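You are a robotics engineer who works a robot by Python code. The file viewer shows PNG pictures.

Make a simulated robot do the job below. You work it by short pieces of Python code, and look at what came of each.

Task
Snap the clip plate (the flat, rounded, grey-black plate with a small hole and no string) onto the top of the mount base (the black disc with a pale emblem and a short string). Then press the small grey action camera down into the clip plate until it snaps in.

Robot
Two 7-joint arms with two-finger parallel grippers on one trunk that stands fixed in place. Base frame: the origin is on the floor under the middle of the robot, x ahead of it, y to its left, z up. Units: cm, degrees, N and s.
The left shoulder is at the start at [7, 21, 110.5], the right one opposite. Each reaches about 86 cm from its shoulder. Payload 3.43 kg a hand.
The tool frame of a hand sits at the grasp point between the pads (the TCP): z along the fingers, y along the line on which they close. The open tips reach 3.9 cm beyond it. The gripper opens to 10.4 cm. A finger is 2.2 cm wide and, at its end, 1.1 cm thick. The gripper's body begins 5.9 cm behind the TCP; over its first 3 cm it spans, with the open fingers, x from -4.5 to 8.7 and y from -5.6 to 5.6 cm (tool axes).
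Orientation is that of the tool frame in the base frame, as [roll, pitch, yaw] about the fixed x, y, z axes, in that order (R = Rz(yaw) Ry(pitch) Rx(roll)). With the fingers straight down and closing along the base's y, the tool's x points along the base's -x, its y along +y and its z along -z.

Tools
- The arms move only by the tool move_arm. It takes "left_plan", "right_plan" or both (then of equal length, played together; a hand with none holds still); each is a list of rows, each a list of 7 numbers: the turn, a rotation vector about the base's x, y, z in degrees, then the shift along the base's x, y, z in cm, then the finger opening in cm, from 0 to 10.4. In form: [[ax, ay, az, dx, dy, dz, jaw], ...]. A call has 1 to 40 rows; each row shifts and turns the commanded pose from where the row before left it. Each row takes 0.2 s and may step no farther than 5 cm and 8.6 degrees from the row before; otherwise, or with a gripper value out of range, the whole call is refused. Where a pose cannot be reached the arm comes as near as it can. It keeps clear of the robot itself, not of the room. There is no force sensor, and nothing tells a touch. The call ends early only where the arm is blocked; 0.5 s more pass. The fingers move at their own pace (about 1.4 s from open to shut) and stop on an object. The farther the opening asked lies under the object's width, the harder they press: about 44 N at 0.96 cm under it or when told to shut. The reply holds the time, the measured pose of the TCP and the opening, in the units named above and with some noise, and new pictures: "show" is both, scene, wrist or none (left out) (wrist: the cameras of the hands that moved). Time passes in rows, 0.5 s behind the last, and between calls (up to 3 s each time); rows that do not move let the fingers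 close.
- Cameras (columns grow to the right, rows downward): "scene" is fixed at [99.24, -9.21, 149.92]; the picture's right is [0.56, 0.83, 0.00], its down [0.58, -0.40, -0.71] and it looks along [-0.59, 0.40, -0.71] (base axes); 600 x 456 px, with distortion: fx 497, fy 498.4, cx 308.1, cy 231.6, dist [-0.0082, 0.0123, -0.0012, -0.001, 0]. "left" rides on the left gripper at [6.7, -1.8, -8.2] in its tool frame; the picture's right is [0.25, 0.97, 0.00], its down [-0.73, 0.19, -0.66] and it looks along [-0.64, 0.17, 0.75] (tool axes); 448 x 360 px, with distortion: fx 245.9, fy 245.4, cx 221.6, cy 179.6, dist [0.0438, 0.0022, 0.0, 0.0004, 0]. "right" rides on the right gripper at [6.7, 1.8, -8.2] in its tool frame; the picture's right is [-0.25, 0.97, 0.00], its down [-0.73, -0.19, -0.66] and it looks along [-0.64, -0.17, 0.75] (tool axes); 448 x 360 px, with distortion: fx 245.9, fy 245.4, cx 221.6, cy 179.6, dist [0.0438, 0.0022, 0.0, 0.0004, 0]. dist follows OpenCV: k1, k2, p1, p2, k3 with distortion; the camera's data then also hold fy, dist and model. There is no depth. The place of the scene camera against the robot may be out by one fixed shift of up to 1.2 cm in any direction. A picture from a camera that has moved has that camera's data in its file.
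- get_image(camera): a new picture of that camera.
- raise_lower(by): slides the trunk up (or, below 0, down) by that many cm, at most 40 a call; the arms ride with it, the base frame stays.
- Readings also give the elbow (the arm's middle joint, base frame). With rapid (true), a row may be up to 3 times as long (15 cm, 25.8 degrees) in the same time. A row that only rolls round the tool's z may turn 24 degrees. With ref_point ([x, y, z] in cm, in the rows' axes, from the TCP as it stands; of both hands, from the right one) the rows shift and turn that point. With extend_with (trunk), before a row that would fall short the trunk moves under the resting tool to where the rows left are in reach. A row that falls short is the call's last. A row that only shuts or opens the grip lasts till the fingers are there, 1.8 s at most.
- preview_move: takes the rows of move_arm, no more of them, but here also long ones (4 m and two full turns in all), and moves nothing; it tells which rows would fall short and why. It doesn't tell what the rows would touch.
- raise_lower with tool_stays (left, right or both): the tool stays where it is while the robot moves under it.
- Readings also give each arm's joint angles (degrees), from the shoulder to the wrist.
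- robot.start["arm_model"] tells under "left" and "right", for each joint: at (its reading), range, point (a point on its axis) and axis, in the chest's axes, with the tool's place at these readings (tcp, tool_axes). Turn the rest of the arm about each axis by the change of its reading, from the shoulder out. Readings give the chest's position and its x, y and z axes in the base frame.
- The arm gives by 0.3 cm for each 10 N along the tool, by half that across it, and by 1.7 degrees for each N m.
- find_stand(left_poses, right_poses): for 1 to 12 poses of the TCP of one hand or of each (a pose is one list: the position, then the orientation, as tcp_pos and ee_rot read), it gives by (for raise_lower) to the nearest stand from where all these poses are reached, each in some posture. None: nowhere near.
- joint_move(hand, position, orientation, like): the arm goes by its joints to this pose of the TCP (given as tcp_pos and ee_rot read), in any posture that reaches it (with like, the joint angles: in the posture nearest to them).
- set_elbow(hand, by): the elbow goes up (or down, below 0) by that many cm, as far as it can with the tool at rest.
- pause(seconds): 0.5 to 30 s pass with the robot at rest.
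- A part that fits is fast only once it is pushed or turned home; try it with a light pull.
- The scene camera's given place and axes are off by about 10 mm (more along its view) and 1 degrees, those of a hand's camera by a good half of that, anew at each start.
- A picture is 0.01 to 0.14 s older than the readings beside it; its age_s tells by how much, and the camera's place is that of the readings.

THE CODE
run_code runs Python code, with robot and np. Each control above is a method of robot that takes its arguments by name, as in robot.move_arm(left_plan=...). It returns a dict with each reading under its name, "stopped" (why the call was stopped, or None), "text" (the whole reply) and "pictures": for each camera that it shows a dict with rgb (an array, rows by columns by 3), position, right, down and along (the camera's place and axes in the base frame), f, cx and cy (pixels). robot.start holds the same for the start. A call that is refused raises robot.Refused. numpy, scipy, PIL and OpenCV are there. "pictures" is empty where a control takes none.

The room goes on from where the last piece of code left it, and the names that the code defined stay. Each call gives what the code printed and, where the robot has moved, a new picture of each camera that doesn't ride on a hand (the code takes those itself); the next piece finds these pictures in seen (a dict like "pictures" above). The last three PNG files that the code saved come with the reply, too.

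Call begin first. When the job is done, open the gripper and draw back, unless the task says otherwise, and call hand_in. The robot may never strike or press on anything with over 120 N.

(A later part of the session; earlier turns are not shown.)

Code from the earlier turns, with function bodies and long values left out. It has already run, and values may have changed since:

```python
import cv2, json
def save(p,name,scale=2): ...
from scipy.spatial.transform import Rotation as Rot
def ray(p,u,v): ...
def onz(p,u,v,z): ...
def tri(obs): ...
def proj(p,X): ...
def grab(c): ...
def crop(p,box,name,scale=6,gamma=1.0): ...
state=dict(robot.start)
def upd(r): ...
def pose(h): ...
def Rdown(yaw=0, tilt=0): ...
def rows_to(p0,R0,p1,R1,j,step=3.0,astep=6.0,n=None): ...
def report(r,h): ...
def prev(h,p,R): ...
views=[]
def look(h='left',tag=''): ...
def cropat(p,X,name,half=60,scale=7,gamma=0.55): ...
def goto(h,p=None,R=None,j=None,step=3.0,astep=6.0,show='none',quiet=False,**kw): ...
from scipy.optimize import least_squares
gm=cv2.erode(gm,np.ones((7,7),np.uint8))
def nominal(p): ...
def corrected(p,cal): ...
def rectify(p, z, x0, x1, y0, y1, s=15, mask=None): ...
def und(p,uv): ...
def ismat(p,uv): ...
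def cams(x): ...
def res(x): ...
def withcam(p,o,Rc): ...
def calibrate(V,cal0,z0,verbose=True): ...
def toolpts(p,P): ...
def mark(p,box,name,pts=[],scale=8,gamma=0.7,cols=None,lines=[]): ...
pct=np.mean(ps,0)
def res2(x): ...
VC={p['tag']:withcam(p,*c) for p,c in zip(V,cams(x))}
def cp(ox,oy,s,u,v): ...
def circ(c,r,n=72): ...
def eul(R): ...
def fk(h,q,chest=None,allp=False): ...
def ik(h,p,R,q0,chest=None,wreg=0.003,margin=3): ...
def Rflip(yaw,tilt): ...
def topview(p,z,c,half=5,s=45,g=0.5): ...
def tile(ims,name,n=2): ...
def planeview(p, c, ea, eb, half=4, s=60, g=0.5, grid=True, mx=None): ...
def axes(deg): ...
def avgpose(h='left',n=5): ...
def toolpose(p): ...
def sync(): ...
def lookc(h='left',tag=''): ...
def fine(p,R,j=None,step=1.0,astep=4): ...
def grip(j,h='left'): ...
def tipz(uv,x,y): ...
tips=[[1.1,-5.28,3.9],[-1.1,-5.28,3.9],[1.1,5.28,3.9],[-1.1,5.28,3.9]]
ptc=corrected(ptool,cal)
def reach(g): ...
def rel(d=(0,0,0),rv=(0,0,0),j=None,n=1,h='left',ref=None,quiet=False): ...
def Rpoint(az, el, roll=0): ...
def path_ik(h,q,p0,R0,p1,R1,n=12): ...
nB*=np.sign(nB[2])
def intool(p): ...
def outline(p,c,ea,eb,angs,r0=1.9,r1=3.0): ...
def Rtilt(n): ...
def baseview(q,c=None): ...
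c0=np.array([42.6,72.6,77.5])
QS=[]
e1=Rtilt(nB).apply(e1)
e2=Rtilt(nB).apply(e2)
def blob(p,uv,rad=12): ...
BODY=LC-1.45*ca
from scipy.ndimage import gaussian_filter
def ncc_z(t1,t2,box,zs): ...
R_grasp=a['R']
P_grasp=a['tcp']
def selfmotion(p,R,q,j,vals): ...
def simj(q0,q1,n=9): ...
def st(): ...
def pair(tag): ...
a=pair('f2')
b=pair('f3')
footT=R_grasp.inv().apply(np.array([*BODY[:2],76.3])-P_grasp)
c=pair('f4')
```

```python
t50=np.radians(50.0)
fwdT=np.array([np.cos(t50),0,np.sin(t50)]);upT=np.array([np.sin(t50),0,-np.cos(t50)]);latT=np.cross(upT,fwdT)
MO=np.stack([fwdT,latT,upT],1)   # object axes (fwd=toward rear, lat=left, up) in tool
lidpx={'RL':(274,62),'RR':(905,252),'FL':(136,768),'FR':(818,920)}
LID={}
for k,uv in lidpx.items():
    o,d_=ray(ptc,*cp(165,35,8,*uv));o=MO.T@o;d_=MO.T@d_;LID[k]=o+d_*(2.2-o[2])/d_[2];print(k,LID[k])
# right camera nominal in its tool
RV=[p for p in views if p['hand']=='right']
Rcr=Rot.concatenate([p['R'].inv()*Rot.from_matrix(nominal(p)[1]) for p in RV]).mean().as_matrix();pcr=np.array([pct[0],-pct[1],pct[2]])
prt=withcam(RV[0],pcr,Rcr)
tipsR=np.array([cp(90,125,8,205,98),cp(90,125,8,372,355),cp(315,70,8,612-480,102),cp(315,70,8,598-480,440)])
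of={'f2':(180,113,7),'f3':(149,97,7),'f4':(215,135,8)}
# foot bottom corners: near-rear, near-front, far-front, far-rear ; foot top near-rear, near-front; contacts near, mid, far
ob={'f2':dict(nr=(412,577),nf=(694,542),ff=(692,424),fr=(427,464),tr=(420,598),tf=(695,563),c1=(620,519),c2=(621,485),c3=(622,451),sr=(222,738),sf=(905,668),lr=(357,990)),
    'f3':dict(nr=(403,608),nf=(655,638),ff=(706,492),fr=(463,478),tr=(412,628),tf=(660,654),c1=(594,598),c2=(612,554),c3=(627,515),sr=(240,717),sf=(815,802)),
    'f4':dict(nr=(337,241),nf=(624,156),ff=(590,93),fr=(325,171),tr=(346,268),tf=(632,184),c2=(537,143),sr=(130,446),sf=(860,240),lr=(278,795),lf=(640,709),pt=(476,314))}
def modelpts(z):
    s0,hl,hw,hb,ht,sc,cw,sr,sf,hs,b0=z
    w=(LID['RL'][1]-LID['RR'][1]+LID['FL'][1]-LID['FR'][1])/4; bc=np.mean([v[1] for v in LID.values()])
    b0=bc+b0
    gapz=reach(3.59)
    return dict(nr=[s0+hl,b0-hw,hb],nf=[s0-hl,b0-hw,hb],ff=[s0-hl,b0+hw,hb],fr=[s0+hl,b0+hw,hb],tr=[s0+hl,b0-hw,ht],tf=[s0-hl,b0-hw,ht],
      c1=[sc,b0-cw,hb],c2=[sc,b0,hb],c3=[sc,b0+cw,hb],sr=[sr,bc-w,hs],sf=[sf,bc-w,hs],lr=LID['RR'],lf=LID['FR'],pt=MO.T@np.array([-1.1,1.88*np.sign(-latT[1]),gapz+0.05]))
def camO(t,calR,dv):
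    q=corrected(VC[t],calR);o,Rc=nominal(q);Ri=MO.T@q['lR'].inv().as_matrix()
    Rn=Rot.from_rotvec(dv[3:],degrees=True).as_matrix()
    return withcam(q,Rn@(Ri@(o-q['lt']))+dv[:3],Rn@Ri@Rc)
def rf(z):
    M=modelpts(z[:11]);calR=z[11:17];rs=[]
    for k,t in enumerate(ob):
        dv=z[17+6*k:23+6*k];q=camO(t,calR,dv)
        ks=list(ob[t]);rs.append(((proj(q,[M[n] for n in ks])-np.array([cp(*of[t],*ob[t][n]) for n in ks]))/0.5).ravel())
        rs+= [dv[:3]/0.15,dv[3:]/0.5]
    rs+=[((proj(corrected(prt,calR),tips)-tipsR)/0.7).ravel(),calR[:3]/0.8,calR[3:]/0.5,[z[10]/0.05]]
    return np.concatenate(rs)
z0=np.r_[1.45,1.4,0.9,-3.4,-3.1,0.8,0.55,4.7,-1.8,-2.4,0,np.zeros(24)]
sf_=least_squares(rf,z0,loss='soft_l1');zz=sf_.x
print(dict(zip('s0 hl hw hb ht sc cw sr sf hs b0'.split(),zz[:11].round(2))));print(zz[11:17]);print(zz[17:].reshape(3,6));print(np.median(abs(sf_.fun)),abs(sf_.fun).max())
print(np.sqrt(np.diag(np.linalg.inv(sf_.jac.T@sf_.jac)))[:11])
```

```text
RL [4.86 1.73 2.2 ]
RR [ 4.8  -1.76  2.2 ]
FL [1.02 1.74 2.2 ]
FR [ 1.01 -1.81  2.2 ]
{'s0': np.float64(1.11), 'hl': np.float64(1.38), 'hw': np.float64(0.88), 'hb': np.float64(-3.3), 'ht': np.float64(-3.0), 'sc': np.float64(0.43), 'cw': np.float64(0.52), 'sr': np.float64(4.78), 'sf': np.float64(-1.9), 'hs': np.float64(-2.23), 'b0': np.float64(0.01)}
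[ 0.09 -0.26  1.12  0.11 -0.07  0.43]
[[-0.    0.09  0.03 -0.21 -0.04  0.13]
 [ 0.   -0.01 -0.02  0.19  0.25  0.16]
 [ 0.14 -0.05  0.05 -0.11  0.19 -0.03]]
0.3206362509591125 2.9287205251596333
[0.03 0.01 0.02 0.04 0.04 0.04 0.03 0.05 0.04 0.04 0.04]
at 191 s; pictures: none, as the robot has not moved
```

```python
r=goto('right',[58,4,98],Rdown(85,75),step=3)
footO=np.array([zz[0],np.mean([v[1] for v in LID.values()])+zz[10],zz[3]]);footT=MO@footO;print(footO,footT)
def pv2uv(q,c,ea_,eb_,half,s,px): return proj(q,np.array(c)+((px[0]+.5)/s-half)*ea_+(half-(px[1]+.5)/s)*eb_)[0]
hp=[(187,257),(187,250),(197,257),(196,241),(199,253)]
print(tri([(q,*pv2uv(q,c0,e1,e2,4,60,px)) for q,px in zip(QS,hp)]))
tp=[(441,243),(440,237),(450,243),(453,229),(457,238)]
print(tri([(q,*pv2uv(q,c0,e1,e2,4,60,px)) for q,px in zip(QS,tp)]))
def plate_axes(az,n):
    a_,b_=axes(az);Rt=Rtilt(n);return Rt.apply(a_),Rt.apply(b_)
def drawplate(im,half,s):
    f=lambda a,b:(int(round((a+half)*s)),int(round((half-b)*s)))
    cv2.circle(im,f(0,0),int(2.38*s),(0,255,0),1,cv2.LINE_AA)
    cv2.rectangle(im,f(-1.5,1),f(1.5,-1),(0,255,0),1);cv2.rectangle(im,f(-1.13,.45),f(-0.1,-.45),(255,0,0),1);return im
K0=np.array([42.47,72.8,77.4]);KA=-100.5;k1,k2=plate_axes(KA,nB)
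tile([drawplate(planeview(q,K0,k1,k2,half=3.8,s=60,mx=170,g=0.7,grid=False),3.8,60) for q in QS+[VC['s14']]],'a.png',3)
```

```text
right pos [57.8, 4.05, 97.87] rot [-178.6, 75.1, -93.5] gap 10.39 stopped None t 192.6
[ 1.11 -0.01 -3.3 ] [-1.81  0.01  2.98]
(array([42.6 , 73.38, 77.36]), [0.11, 0.08, 0.1, 0.19, 0.03])
(array([41.79, 69.17, 77.61]), [0.11, 0.1, 0.06, 0.18, 0.06])
at 193 s; pictures: scene, a.png
```

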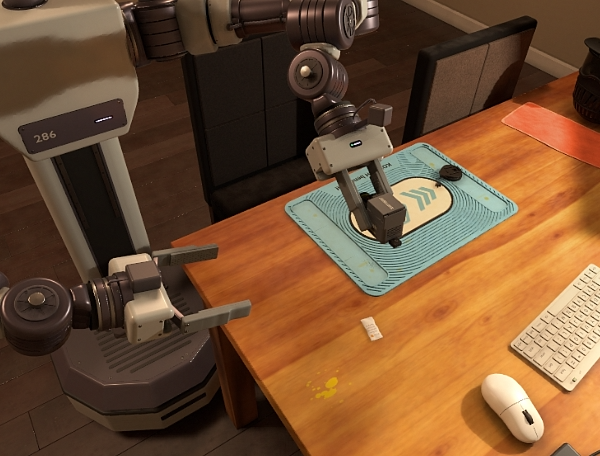

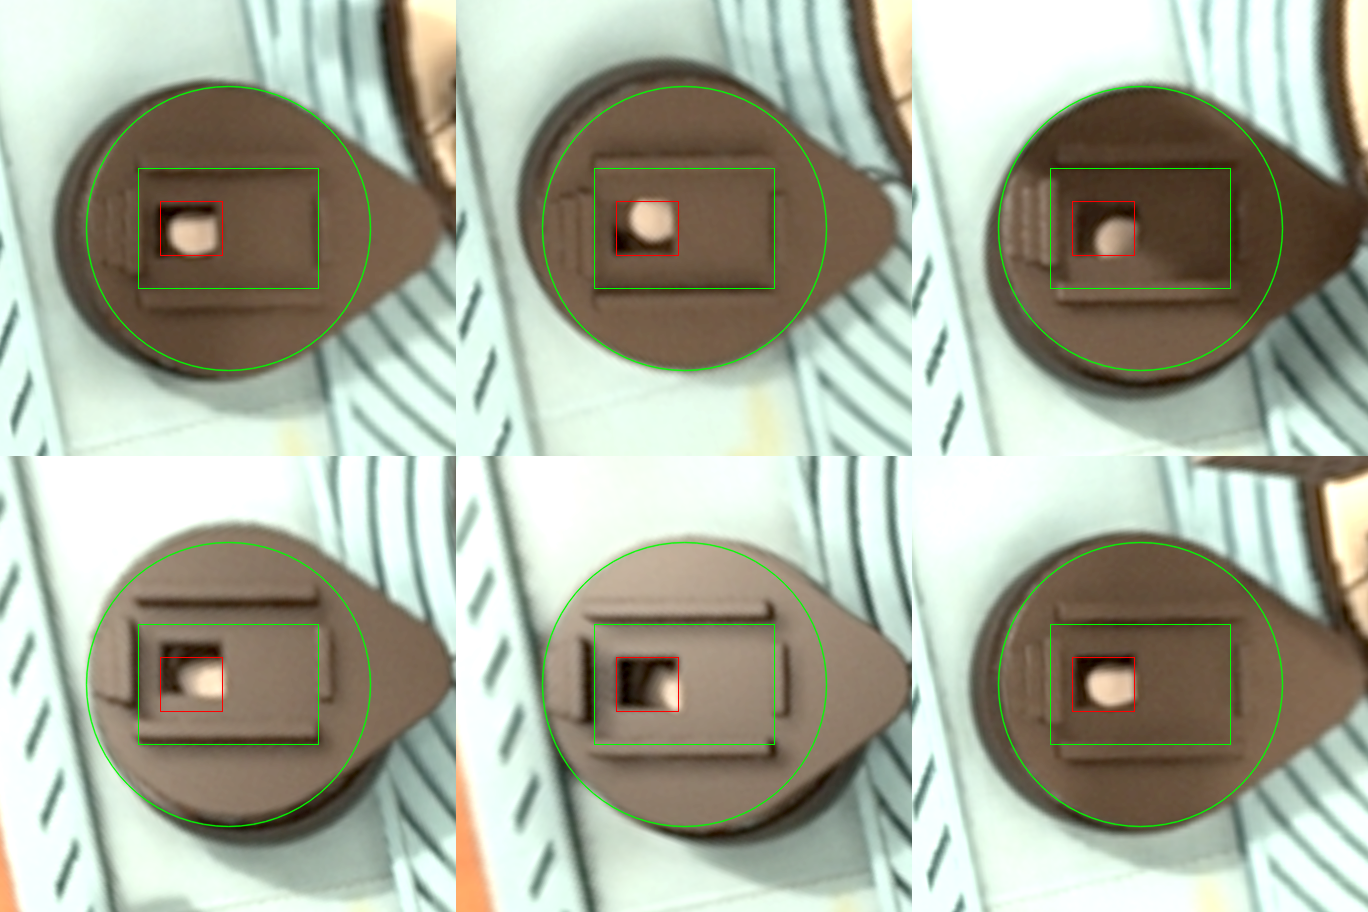

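```python
K0=np.array([42.50,72.76,77.40]);KA=-100.7
RS=Rtilt(nB)*Rflip(KA+180,50)
PS=K0-RS.apply(footT);print(PS,eul(RS),RS.apply(upT))
way=[(np.array([60,40,100]),Rflip(15,50)),(np.array([53,55,96]),Rflip(45,50)),(PS+nB*10,RS),(PS,RS)]
p0,R0=sync();rows=[];q=state['left_joint angles']
for p1,R1 in way:
    rows+=rows_to(p0,R0,p1,R1,2.4,4.5,8);q,e=path_ik('left',q,p0,R0,p1,R1,8);print(q.round(),round(e,2),fk('left',q,allp=True)[2][3].round());p0,R0=p1,R1
print(len(rows),robot.preview_move(left_plan=rows)['text'])
```

```text
[42.3  71.9  80.77] [179.2528295834799, -46.05777219426062, 79.85584022322182] [0.   0.07 1.  ]
[104.  64. -89. 110. -74. -32. -36.] 0.0 [ 25.  52. 115.]
[105.  73. -97. 106. -83. -42. -17.] 0.0 [ 20.  54. 113.]
[ 107.   80. -107.   82.  -80.  -42.  -13.] 0.0 [ 16.  55. 112.]
[  93.   78. -114.   81.  -62.  -42.  -10.] 0.0 [ 17.  55. 110.]
15 every row is in reach
at 193 s; pictures: scene
```

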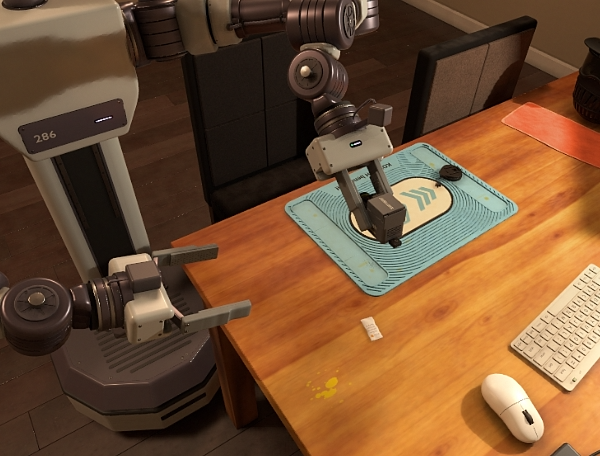

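```python
for p1,R1 in way[:2]:
    r=goto('left',p1,R1,step=2.5,astep=5);st()
kf=RS.apply(fwdT);kl=RS.apply(latT)
r=goto('left',PS+nB*8-kl*5,RS,step=2.5,astep=5);st()
r=fine(PS+nB*3-kl*5.5,RS,step=1.5);st()
a=lookc(tag='i1');save(a,'a.png')
k1,k2=plate_axes(KA,nB)
tile([drawplate(planeview(a,K0,k1,k2,half=3.8,s=100,mx=170,g=0.7,grid=False),3.8,100)],'b.png',1)
```

```text
left pos [59.96, 39.94, 99.91] rot [-179.9, -49.7, 14.9] gap 3.59 stopped None t 194.2
[103.3, 64.2, -88.0, 110.9, -74.6, -32.8, -35.0] [24.79, 51.85, 115.28]
left pos [53.15, 54.92, 96.14] rot [179.8, -50.3, 44.9] gap 3.59 stopped None t 196.3
[116.3, 72.2, -111.4, 107.5, -79.3, -40.7, -15.0] [19.51, 54.04, 115.28]
left pos [47.04, 71.46, 88.65] rot [179.5, -46.1, 79.8] gap 3.59 stopped None t 198.3
[102.8, 71.8, -112.2, 74.0, -72.9, -39.0, -10.9] [20.89, 53.67, 113.31]
at [47.75 71.02 83.97] [179.4 -46.1  79.8] want [47.71 71.09 83.81] gap 3.59 stopped None t 199.7
[98.0, 69.5, -114.8, 72.8, -67.4, -38.1, -8.6] [21.88, 53.16, 111.08]
at 200 s; pictures: scene, a.png, b.png
```

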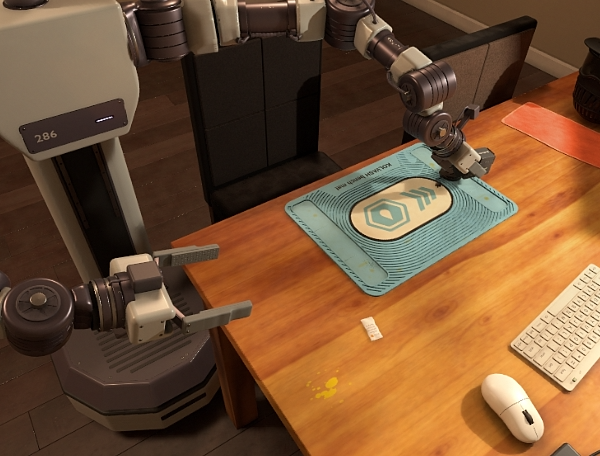

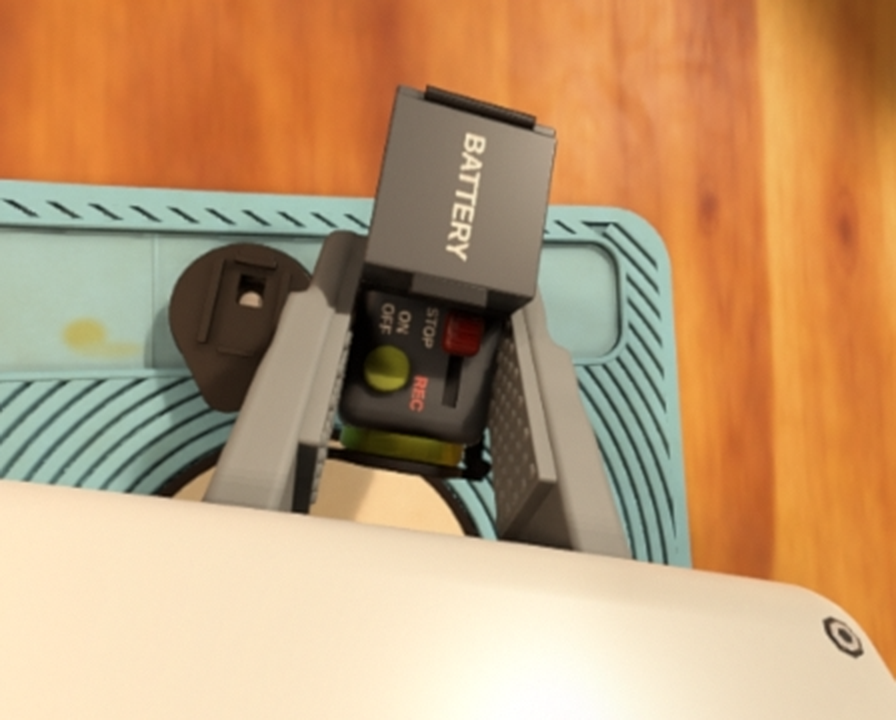

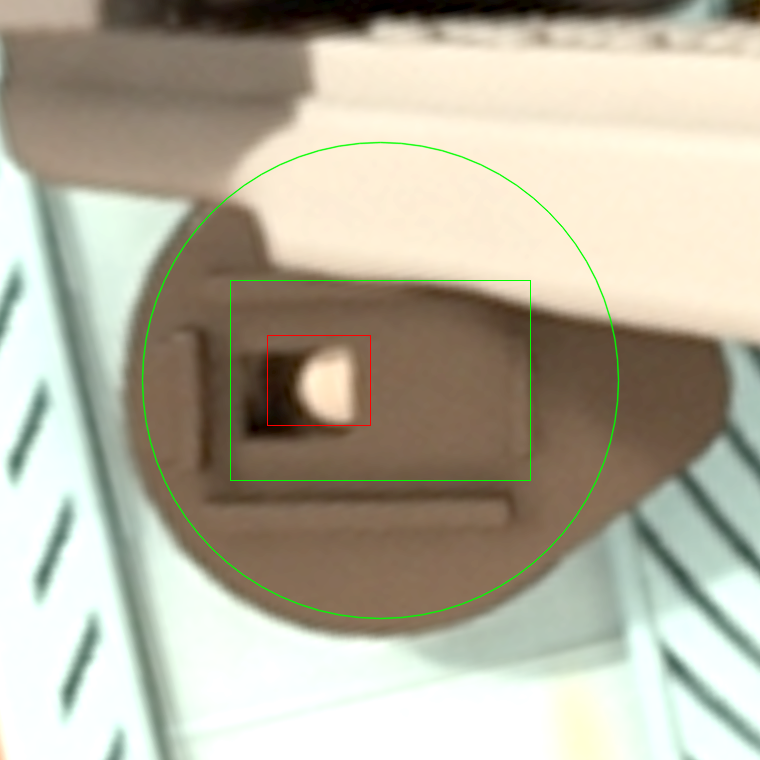

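```python
r=rel(-kl*1.7-nB*1.7,n=3)
b=lookc(tag='i2');print(b['tcp'],np.degrees((b['R']*RS.inv()).as_rotvec()))
r=rel(kl*7.2,n=6)
c=lookc(tag='i3');print(c['tcp'],PS+nB*1.3,np.degrees((c['R']*RS.inv()).as_rotvec()))
tile([drawplate(planeview(b,K0,k1,k2,half=3.8,s=100,mx=170,g=0.7,grid=False),3.8,100)],'a.png',1)
tile([planeview(q,[42.5,72.8,76.25],[1,0,0],[0,1,0],half=14,s=25,g=1,grid=False) for q in (b,c,VC['q0'],VC['i1'])],'b.png',2)
```

```text
left pos [49.42, 70.46, 82.14] rot [179.5, -46.1, 79.8] gap 3.59 stopped None t 200.9
[49.35 70.52 82.15] [0.04 0.11 0.13]
left pos [42.31, 71.91, 82.28] rot [179.5, -46.1, 79.8] gap 3.59 stopped None t 203.0
[42.33 71.84 82.19] [42.3  71.99 82.07] [-0.07  0.08  0.11]
at 203 s; pictures: scene, a.png, b.png
```

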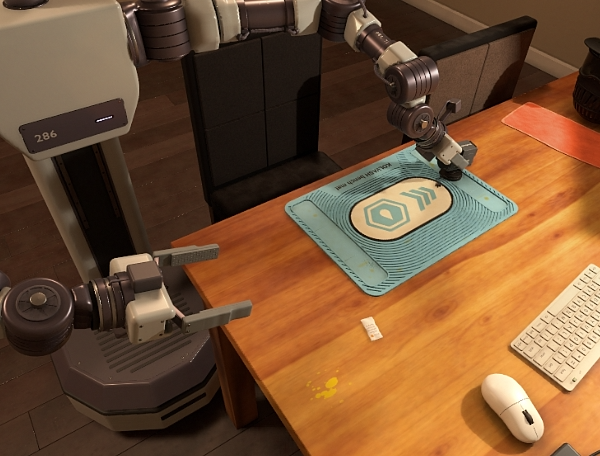

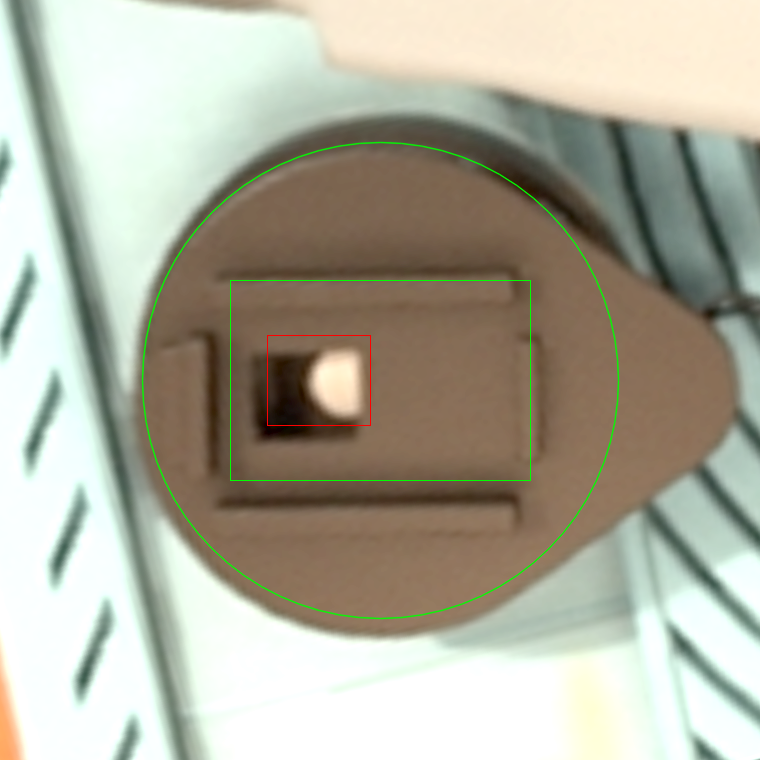

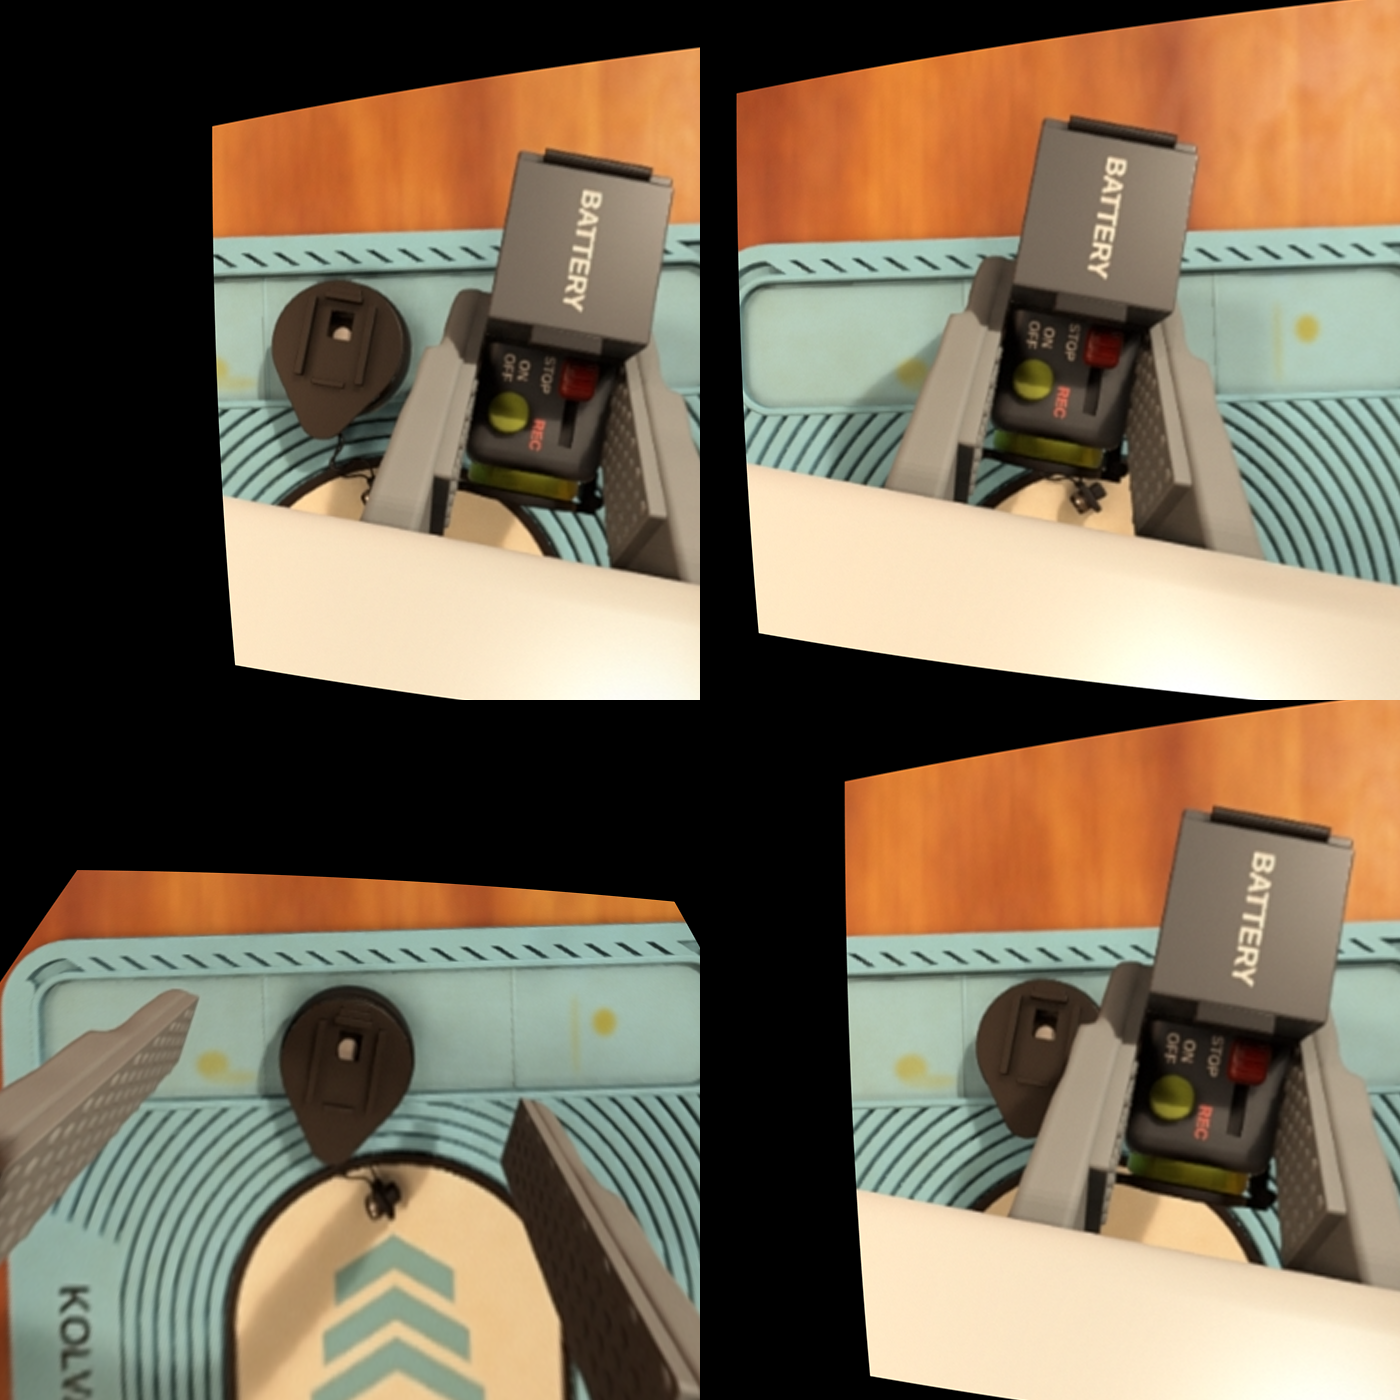

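```python
hm=np.full((360,448),255,np.uint8)
cv2.fillPoly(hm,[np.array([[0,232],[98,240],[140,143],[160,110],[180,110],[194,36],[284,54],[277,150],[292,175],[322,272],[395,285],[448,320],[448,360],[0,360]],np.int32)],0)
hm=cv2.erode(hm,np.ones((7,7),np.uint8))
def hp_(I): 
    g=np.log(I.astype(float).sum(2)+30);return gaussian_filter(g,1.0)-gaussian_filter(g,5)
def perturb(q,d):
    o,Rc=nominal(q);piv=K0;Rn=Rot.from_rotvec(d[3:],degrees=True).as_matrix()
    return withcam(q,o+d[:3],Rn@Rc)
def register(q,ref,mq,mref,z=76.25,plate_excl=True):
    s=12;box=(28,57,62,77.4)
    B,mb,_,_=rectify(ref,z,*box,s,mref);HB=hp_(B)
    xs=box[0]+(np.arange(B.shape[0])+.5)/s;ys=box[2]+(np.arange(B.shape[1])+.5)/s;X,Y=np.meshgrid(xs,ys,indexing='ij')
    ok=(np.hypot(X-42.5,Y-72.3)>5.2)&(np.hypot(X-44,Y-66.6)>2)&~((Y>71+0.025*(X-42))&(Y<75.6+0.025*(X-42)))
    A,ma,_,_=rectify(q,z,*box,s,mq)
    m=(cv2.erode(((ma>0)&(mb>0)).astype(np.uint8),np.ones((13,13),np.uint8))>0)&ok
    def f(d):
        HA=hp_(rectify(perturb(q,d),z,*box,s,mq)[0]);a_=HA[m];b_=HB[m]
        return np.r_[(a_/a_.std()-b_/b_.std())*np.sqrt(400/m.sum()),d[:3]/0.5,d[3:]/0.15]
    best=min(([dx,dy,0,0,0,0] for dx in (-.2,0,.2) for dy in (-.2,0,.2)),key=lambda d:(f(np.array(d,float))**2).sum())
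    d=np.array(best,float)
    for it in range(6):
        f0=f(d);J=np.stack([(f(d+np.eye(6)[k]*0.03)-f(d-np.eye(6)[k]*0.03))/0.06 for k in range(6)],1)
        d=d-np.linalg.lstsq(J,f0,rcond=None)[0]
    ncc=1-(f(d)[:-6]**2).sum()/800
    return perturb(q,d),d,ncc,m.sum()
def toolfrom(q):
    # tool pose from a calibrated camera pose
    o,Rc=nominal(q);o0,Rc0=nominal(ptc);R=Rot.from_matrix(Rc@Rc0.T);return o-R.apply(o0),R
def footerr(q):
    t,R=toolfrom(q);f=t+R.apply(footT)-K0
    return np.array([f@kf,f@kl,f@nB]),np.degrees((R*RS.inv()).as_rotvec())
print('raw',footerr(VC['i3']))
for ref in ('q0','q1','q2','q3','q4'):
    for t in ('i3','i2'):
        q2,d,ncc,n=register(VC[t],VC[ref],hm,gm);print(ref,t,d,round(ncc,2),n,*footerr(q2))
```

```text
raw (array([-0.15, -0.05,  1.4 ]), array([-0.07,  0.08,  0.11]))
q0 i3 [-0.04  0.11 -0.06  0.05  0.13 -0.08] 0.88 5710 [-0.04  0.04  1.35] [-0.03  0.21  0.03]
q0 i2 [-0.03  0.01  0.12 -0.18 -0.15 -0.35] 0.83 1053 [-0.18 -7.22  1.42] [-0.14 -0.04 -0.21]
q1 i3 [ 0.04  0.07 -0.04  0.07  0.15  0.22] 0.93 3639 [-0.06 -0.02  1.37] [-0.    0.24  0.33]
q1 i2 [ 0.12 -0.15  0.34 -0.03  0.01 -0.21] 0.88 714 [-0.3  -7.35  1.63] [ 0.01  0.12 -0.08]
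q2 i3 [-0.08 -0.06  0.01  0.06  0.08  0.08] 0.97 5382 [-0.22  0.05  1.41] [-0.01  0.16  0.19]
q2 i2 [ 0.06 -0.11  0.08 -0.08  0.06  0.05] 0.89 802 [-0.26 -7.26  1.37] [-0.04  0.17  0.19]
q3 i3 [ 0.13 -0.08  0.01  0.02  0.02 -0.13] 0.98 7061 [-0.21 -0.19  1.41] [-0.06  0.11 -0.02]
q3 i2 [ 0.33 -0.32  0.43 -0.12  0.06 -0.41] 0.78 1164 [-0.46 -7.59  1.71] [-0.07  0.17 -0.28]
q4 i3 [-0.07 -0.07 -0.01 -0.02  0.03  0.01] 0.95 3833 [-0.24  0.02  1.39] [-0.1   0.12  0.12]
q4 i2 [ 0.11 -0.18  0.1  -0.11  0.17 -0.09] 0.91 1098 [-0.33 -7.29  1.38] [-0.06  0.28  0.04]
at 203 s; pictures: none, as the robot has not moved
```

```python
refoff={'q0':np.array([0.12,0.07,0]),'q2':np.array([-0.03,0.07,0]),'q4':np.array([-0.05,0.04,0])}
def where(tag):
    q=lookc(tag=tag);E=[];A=[]
    for ref,o in refoff.items():
        q2,d,ncc,n=register(q,VC[ref],hm,gm);e,a_=footerr(q2);E.append(e-o);A.append(a_)
    print(tag,'foot',np.mean(E,0),'+-',np.std(E,0),'rot',np.mean(A,0),'raw',footerr(q)[0]);return np.mean(E,0)
r=rel(kf*0.19+kl*0.02-nB*0.85,n=3)
e=where('i4')
tile([mark(VC[t],(130,30,320,260),None,scale=3,gamma=0.7) for t in ('c11','i4')],'a.png')
```

```text
left pos [42.42, 72.08, 81.23] rot [179.5, -46.1, 79.8] gap 3.59 stopped None t 203.9
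i4 foot [0.08 0.03 0.52] +- [0.01 0.   0.04] rot [0.1  0.15 0.15] raw [0.27 0.05 0.64]
at 204 s; pictures: scene, a.png
```

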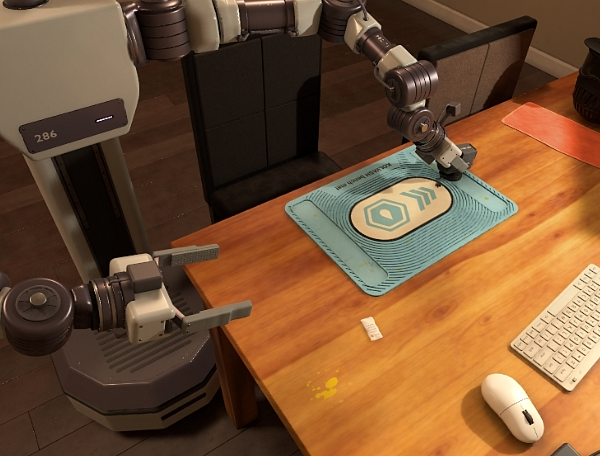

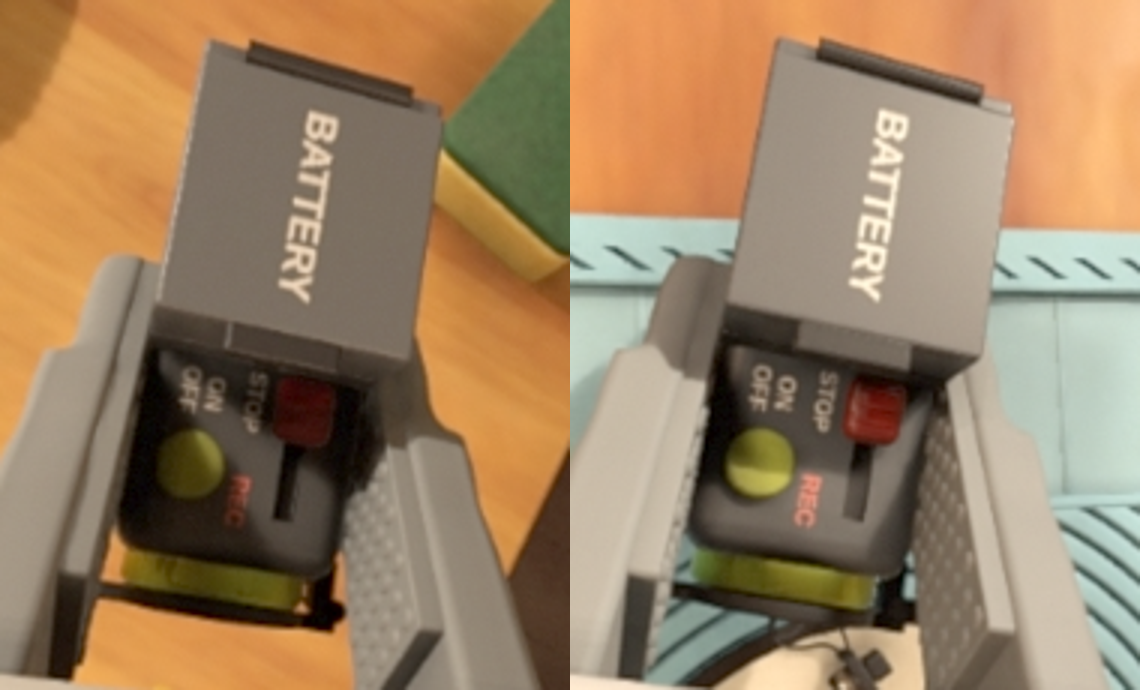

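```python
r=rel(-kf*0.06-kl*0.02-nB*0.3,n=2);e=where('i5')
r=rel(-nB*0.3,n=2);e=where('i6')
r=rel(-nB*0.25,n=2);e=where('i7')
tile([mark(VC[t],(130,30,320,260),None,scale=3,gamma=0.7) for t in ('i5','i7')],'a.png')
```

```text
left pos [42.31, 72.1, 80.98] rot [179.6, -46.1, 79.7] gap 3.59 stopped None t 204.7
i5 foot [0.03 0.05 0.19] +- [0.02 0.01 0.04] rot [0.05 0.23 0.16] raw [ 0.23 -0.01  0.21]
left pos [42.32, 71.97, 80.92] rot [179.3, -46.4, 80.0] gap 3.59 stopped None t 205.2
i6 foot [0.02 0.02 0.16] +- [0.01 0.01 0.03] rot [0.3  0.06 0.19] raw [0.17 0.03 0.22]
left pos [42.26, 71.85, 80.99] rot [179.1, -46.7, 80.2] gap 3.59 stopped None t 206.0
i7 foot [-0.13 -0.    0.19] +- [0.01 0.   0.03] rot [ 0.46 -0.03  0.28] raw [0.   0.12 0.27]
at 206 s; pictures: scene, a.png
```

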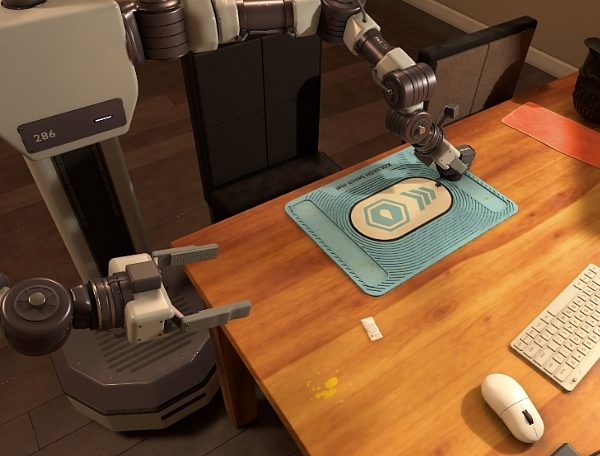

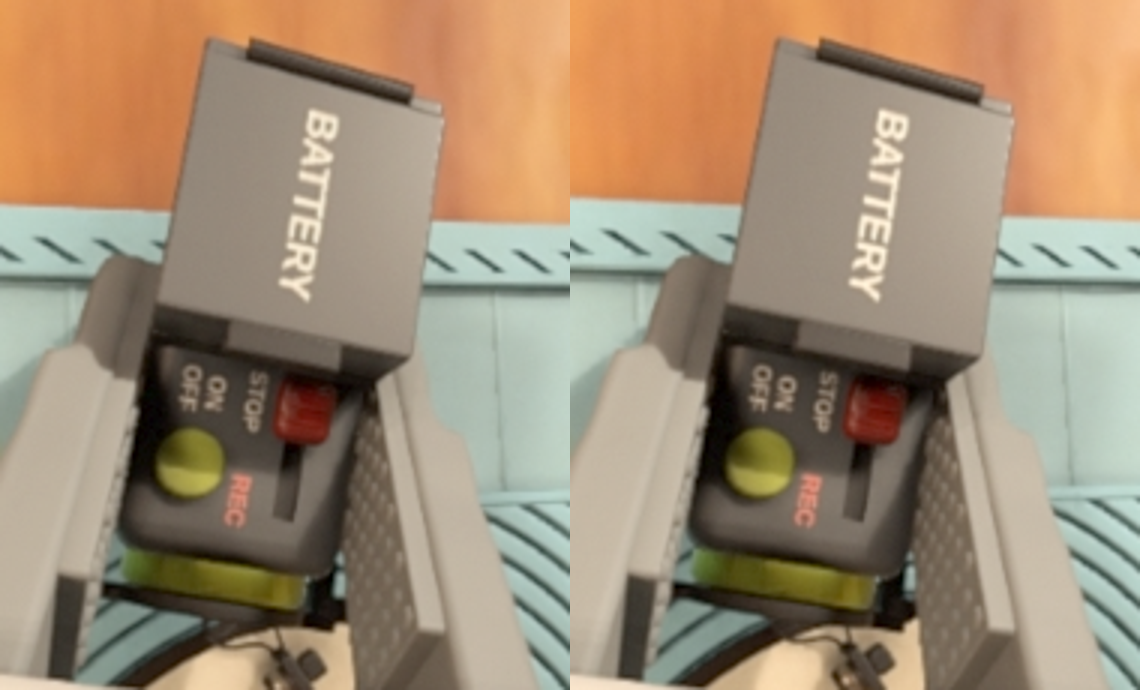

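```python
Sa=grab('scene')
r=rel(nB*0.55,n=2);e=where('i8')
r=rel(nB*1.5,n=4);e=where('i9')
Sb=grab('scene')
tile([mark(q,(420,135,490,200),None,scale=10,gamma=0.6) for q in (Sa,Sb)],'a.png')
tile([mark(VC[t],(130,120,320,280),None,scale=3,gamma=0.6) for t in ('i7','i8','i9')],'b.png')
```

```text
left pos [42.34, 71.96, 81.07] rot [179.4, -46.1, 79.7] gap 3.59 stopped None t 206.6
i8 foot [-0.07 -0.02  0.2 ] +- [0.01 0.01 0.03] rot [0.03 0.2  0.11] raw [ 0.15 -0.05  0.29]
left pos [42.25, 72.14, 82.37] rot [179.4, -46.1, 79.8] gap 3.59 stopped None t 208.0
i9 foot [-0.01  0.11  1.61] +- [0.01 0.01 0.03] rot [-0.    0.16  0.14] raw [0.16 0.13 1.69]
at 208 s; pictures: scene, a.png, b.png
```

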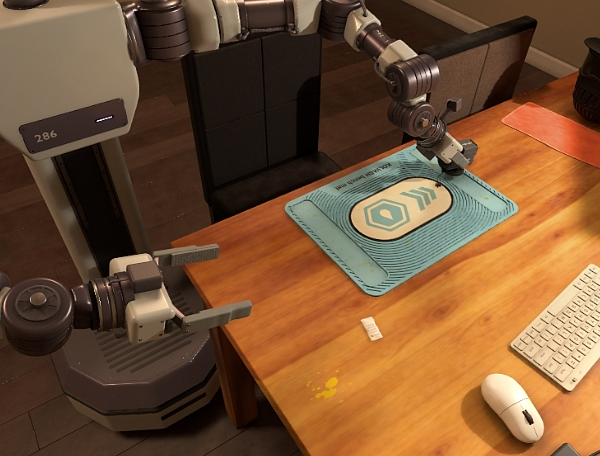

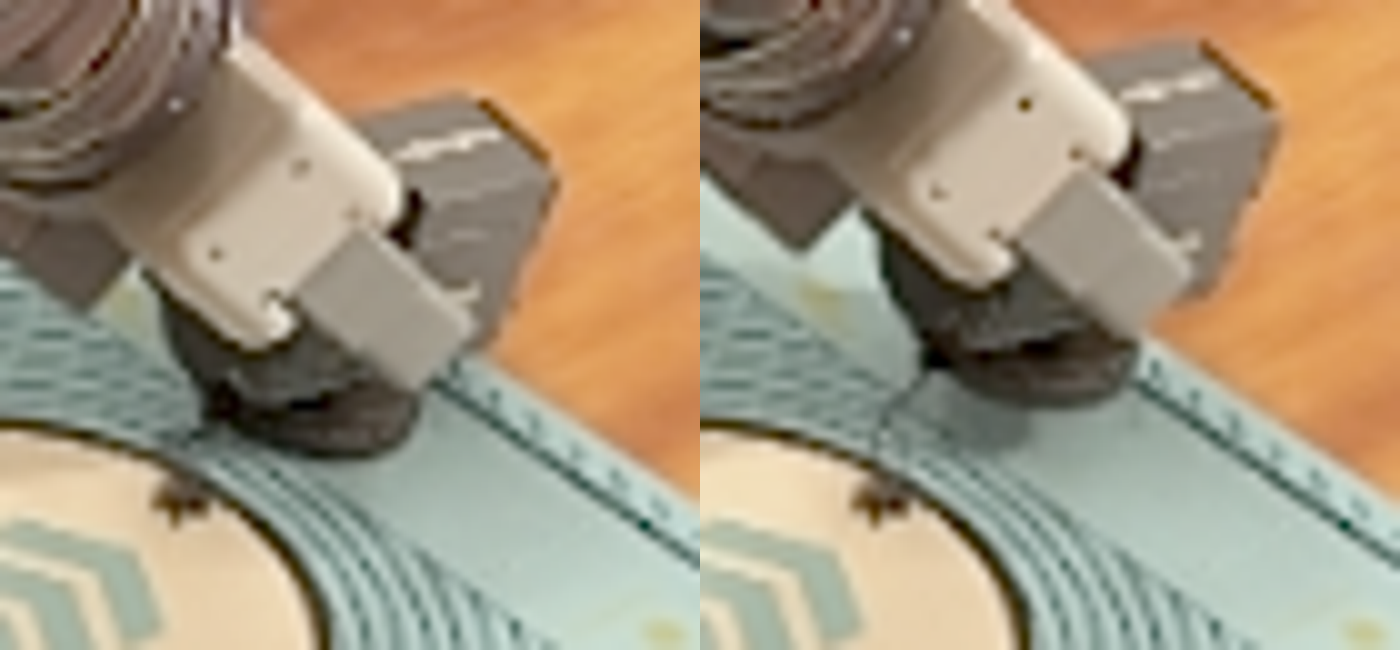

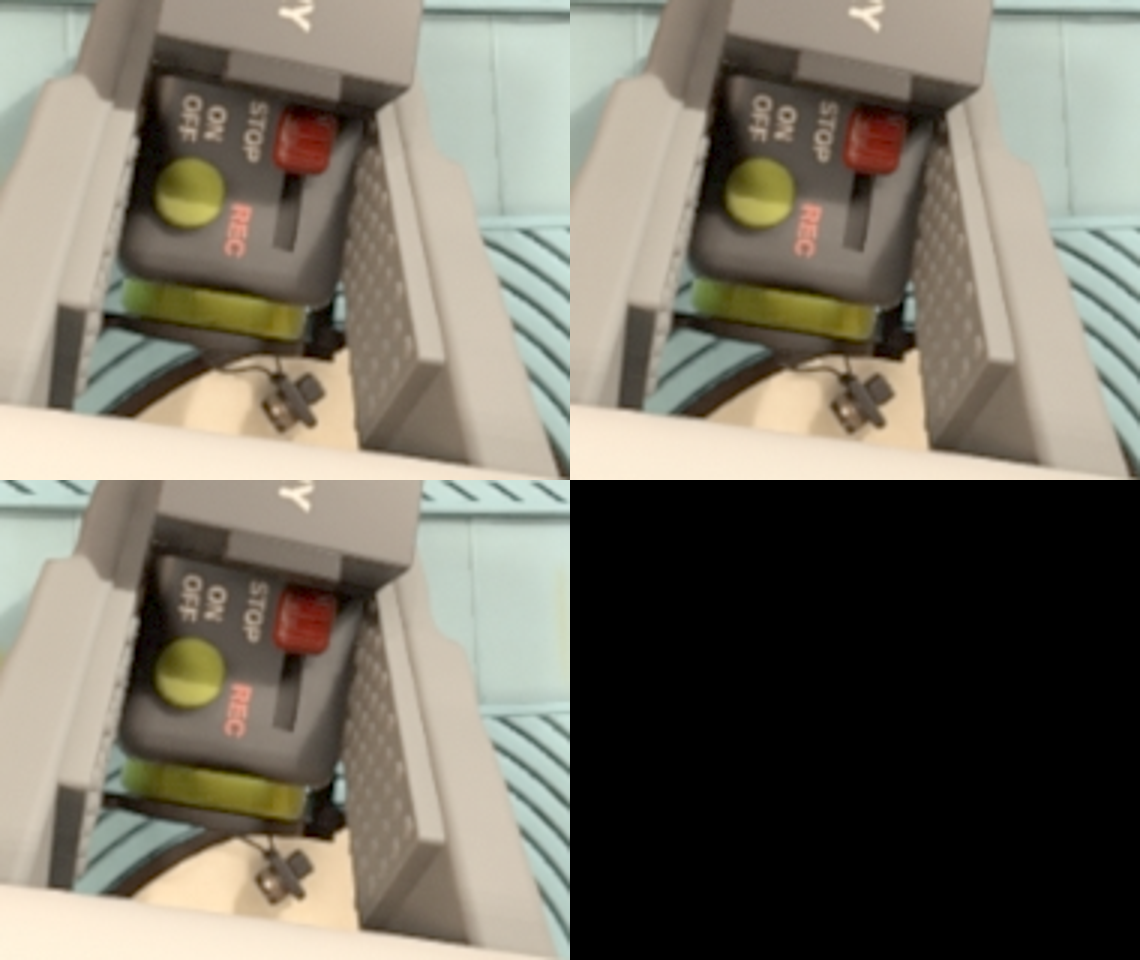

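```python
r=rel(-nB*1.3-kl*0.08,n=4);e=where('i10')
r=rel(-nB*0.45+kf*0.12,n=2);e=where('i11')
r=rel(-nB*0.45+kf*0.15,n=3);e=where('i12')
r=rel(nB*0.7-kf*0.25,n=3);e=where('i13')
tile([mark(VC[t],(130,30,320,270),None,scale=3,gamma=0.7) for t in ('i10','i12')],'a.png')
```

```text
left pos [42.44, 72.04, 81.21] rot [179.4, -46.1, 79.8] gap 3.59 stopped None t 209.2
i10 foot [ 0.06 -0.12  0.4 ] +- [0.01 0.01 0.03] rot [0.04 0.22 0.16] raw [ 0.13 -0.06  0.39]
left pos [42.3, 71.86, 80.99] rot [179.2, -46.4, 79.9] gap 3.59 stopped None t 209.8
i11 foot [ 0.02 -0.11  0.19] +- [0.02 0.01 0.04] rot [0.34 0.03 0.16] raw [ 0.16 -0.09  0.22]
left pos [42.3, 71.86, 80.96] rot [179.3, -46.8, 80.1] gap 3.59 stopped None t 210.8
i12 foot [ 0.03 -0.11  0.17] +- [0.01 0.01 0.03] rot [ 0.55 -0.12  0.21] raw [ 0.13 -0.11  0.15]
left pos [42.32, 71.88, 81.0] rot [179.5, -46.3, 79.9] gap 3.59 stopped None t 211.6
i13 foot [ 0.05 -0.13  0.19] +- [0.02 0.01 0.04] rot [0.28 0.09 0.19] raw [ 0.24 -0.15  0.25]
at 212 s; pictures: scene, a.png
```

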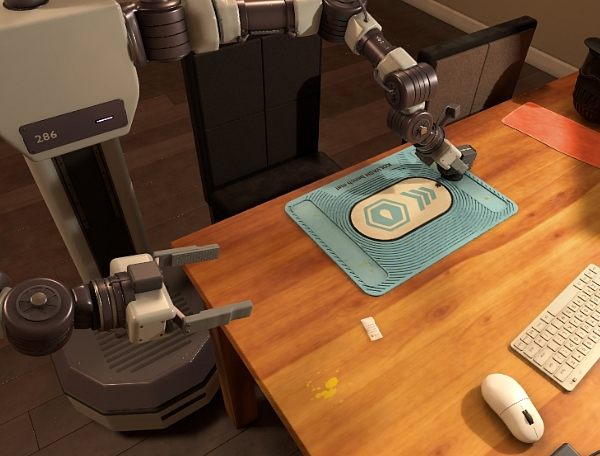

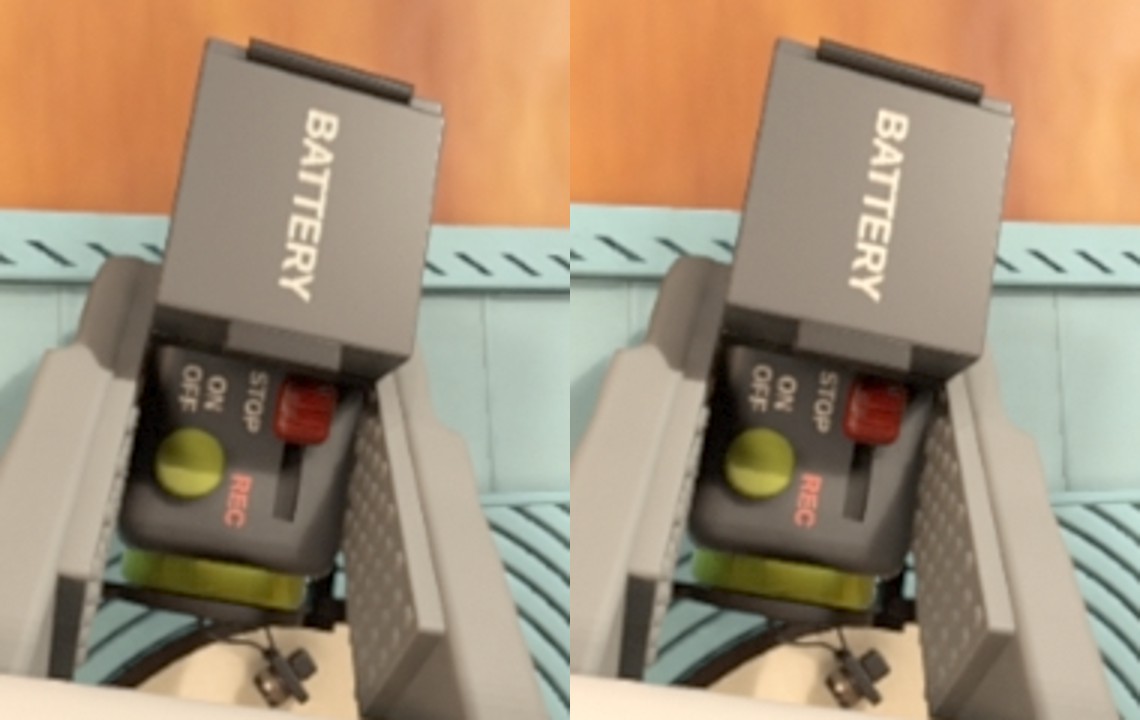

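```python
grip(4.4);grip(5.8)
a=lookc(tag='j1')
zt=RS.apply([0,0,1])
r=rel(-zt*2+nB*2,n=4)
r=rel(-zt*3+nB*4,n=4)
grip(10.4)
b=lookc(tag='j2');st()
tile([mark(a,(110,20,340,270),None,scale=3,gamma=0.7),mark(b,(110,20,340,270),None,scale=3,gamma=0.7)],'a.png')
```

```text
gap 4.47 None
gap 5.82 None
left pos [42.11, 70.66, 84.38] rot [179.6, -46.1, 79.8] gap 5.82 stopped None t 214.4
left pos [41.87, 68.66, 90.55] rot [179.6, -46.1, 79.8] gap 5.82 stopped None t 215.6
gap 10.42 None
[119.7, 78.5, -124.9, 91.7, -84.4, -40.4, 1.5] [16.12, 55.16, 114.34]
at 217 s; pictures: scene, a.png
```

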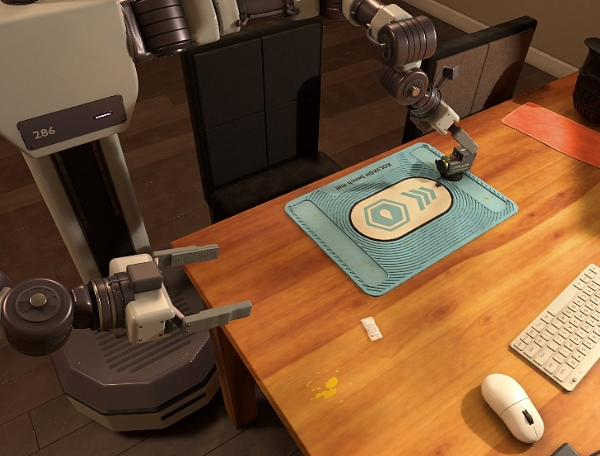

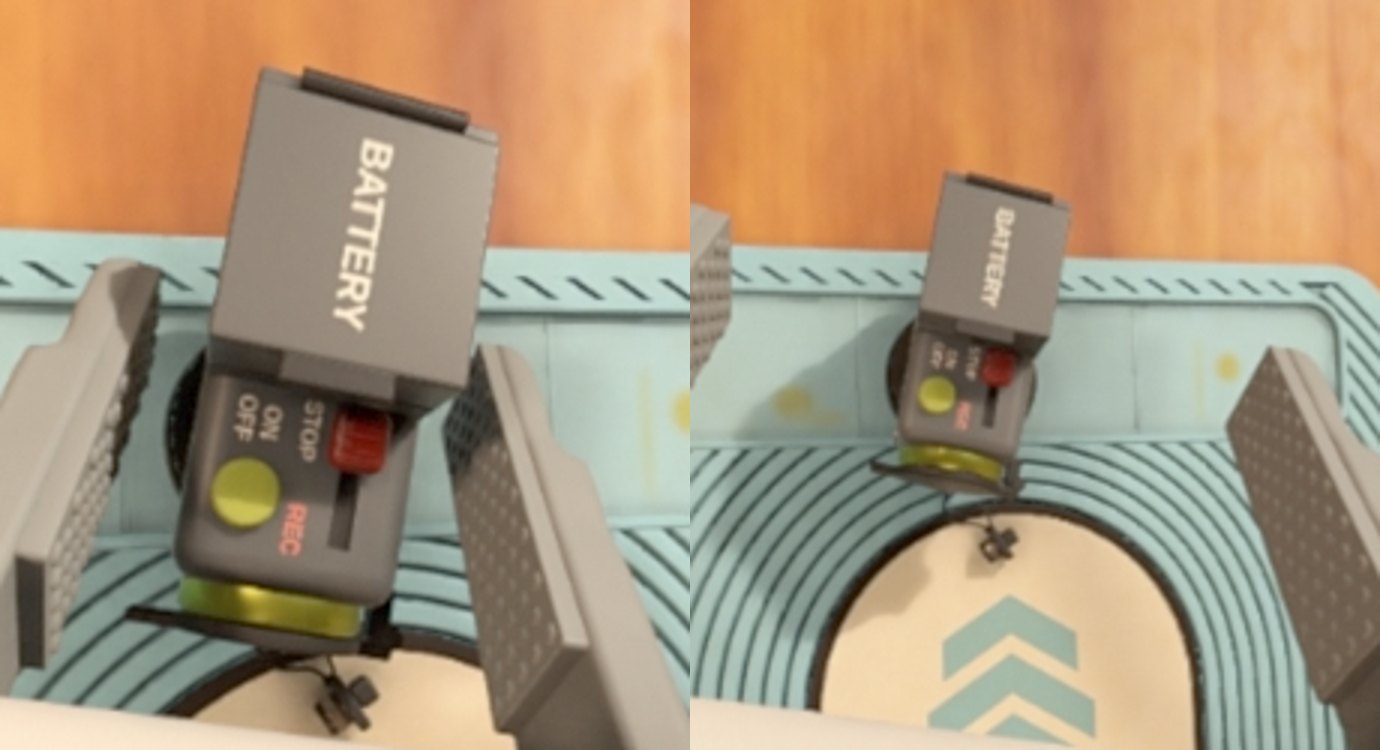

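```python
r=goto('left',[50,58,95],Rflip(60,60),step=2.5,astep=5);st()
p0,R0=sync()
for roll in (90,-90):
    Rv=Rflip(60,75)*Rot.from_euler('z',roll,degrees=True)
    print(roll,'cam offset',Rv.apply(ptc['position']),'look',Rv.apply(ptc['along']))
    w=[(np.array([50,58,95]),Rv),(np.array([52,66,85]),Rv)]
    rows=rows_to(p0,R0,*w[0],10.4,4.5,8)+rows_to(*w[0],*w[1],10.4,4.5,8)
    print(robot.preview_move(left_plan=rows)['text'])
```

```text
left pos [49.98, 57.98, 94.99] rot [-179.9, -60.1, 59.9] gap 10.42 stopped None t 218.4
[126.0, 61.4, -140.5, 109.4, -84.5, -48.9, 19.2] [23.77, 51.44, 120.15]
90 cam offset [  2.26 -11.05   3.75] look [-0.21  0.91 -0.35]
left hand would fall short: row 3, 4, 5, 6, 7, 8, 10, 12 (row 3: joint 3, 5 at its end (1 is at the shoulder); short by 0.1 cm and 3.0 degrees; another posture of the arm reaches the last pose; with extend_with the robot looks for a place from which the rows are in reach)
-90 cam offset [-11.07  -4.21   0.97] look [ 0.94  0.35 -0.04]
left hand would fall short: row 8, 9, 11, 12 (row 8: joint 3, 5 at its end (1 is at the shoulder); short by 0.2 cm and 4.0 degrees; another posture of the arm reaches the last pose; with extend_with the robot looks for a place from which the rows are in reach)
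at 218 s; pictures: scene
```

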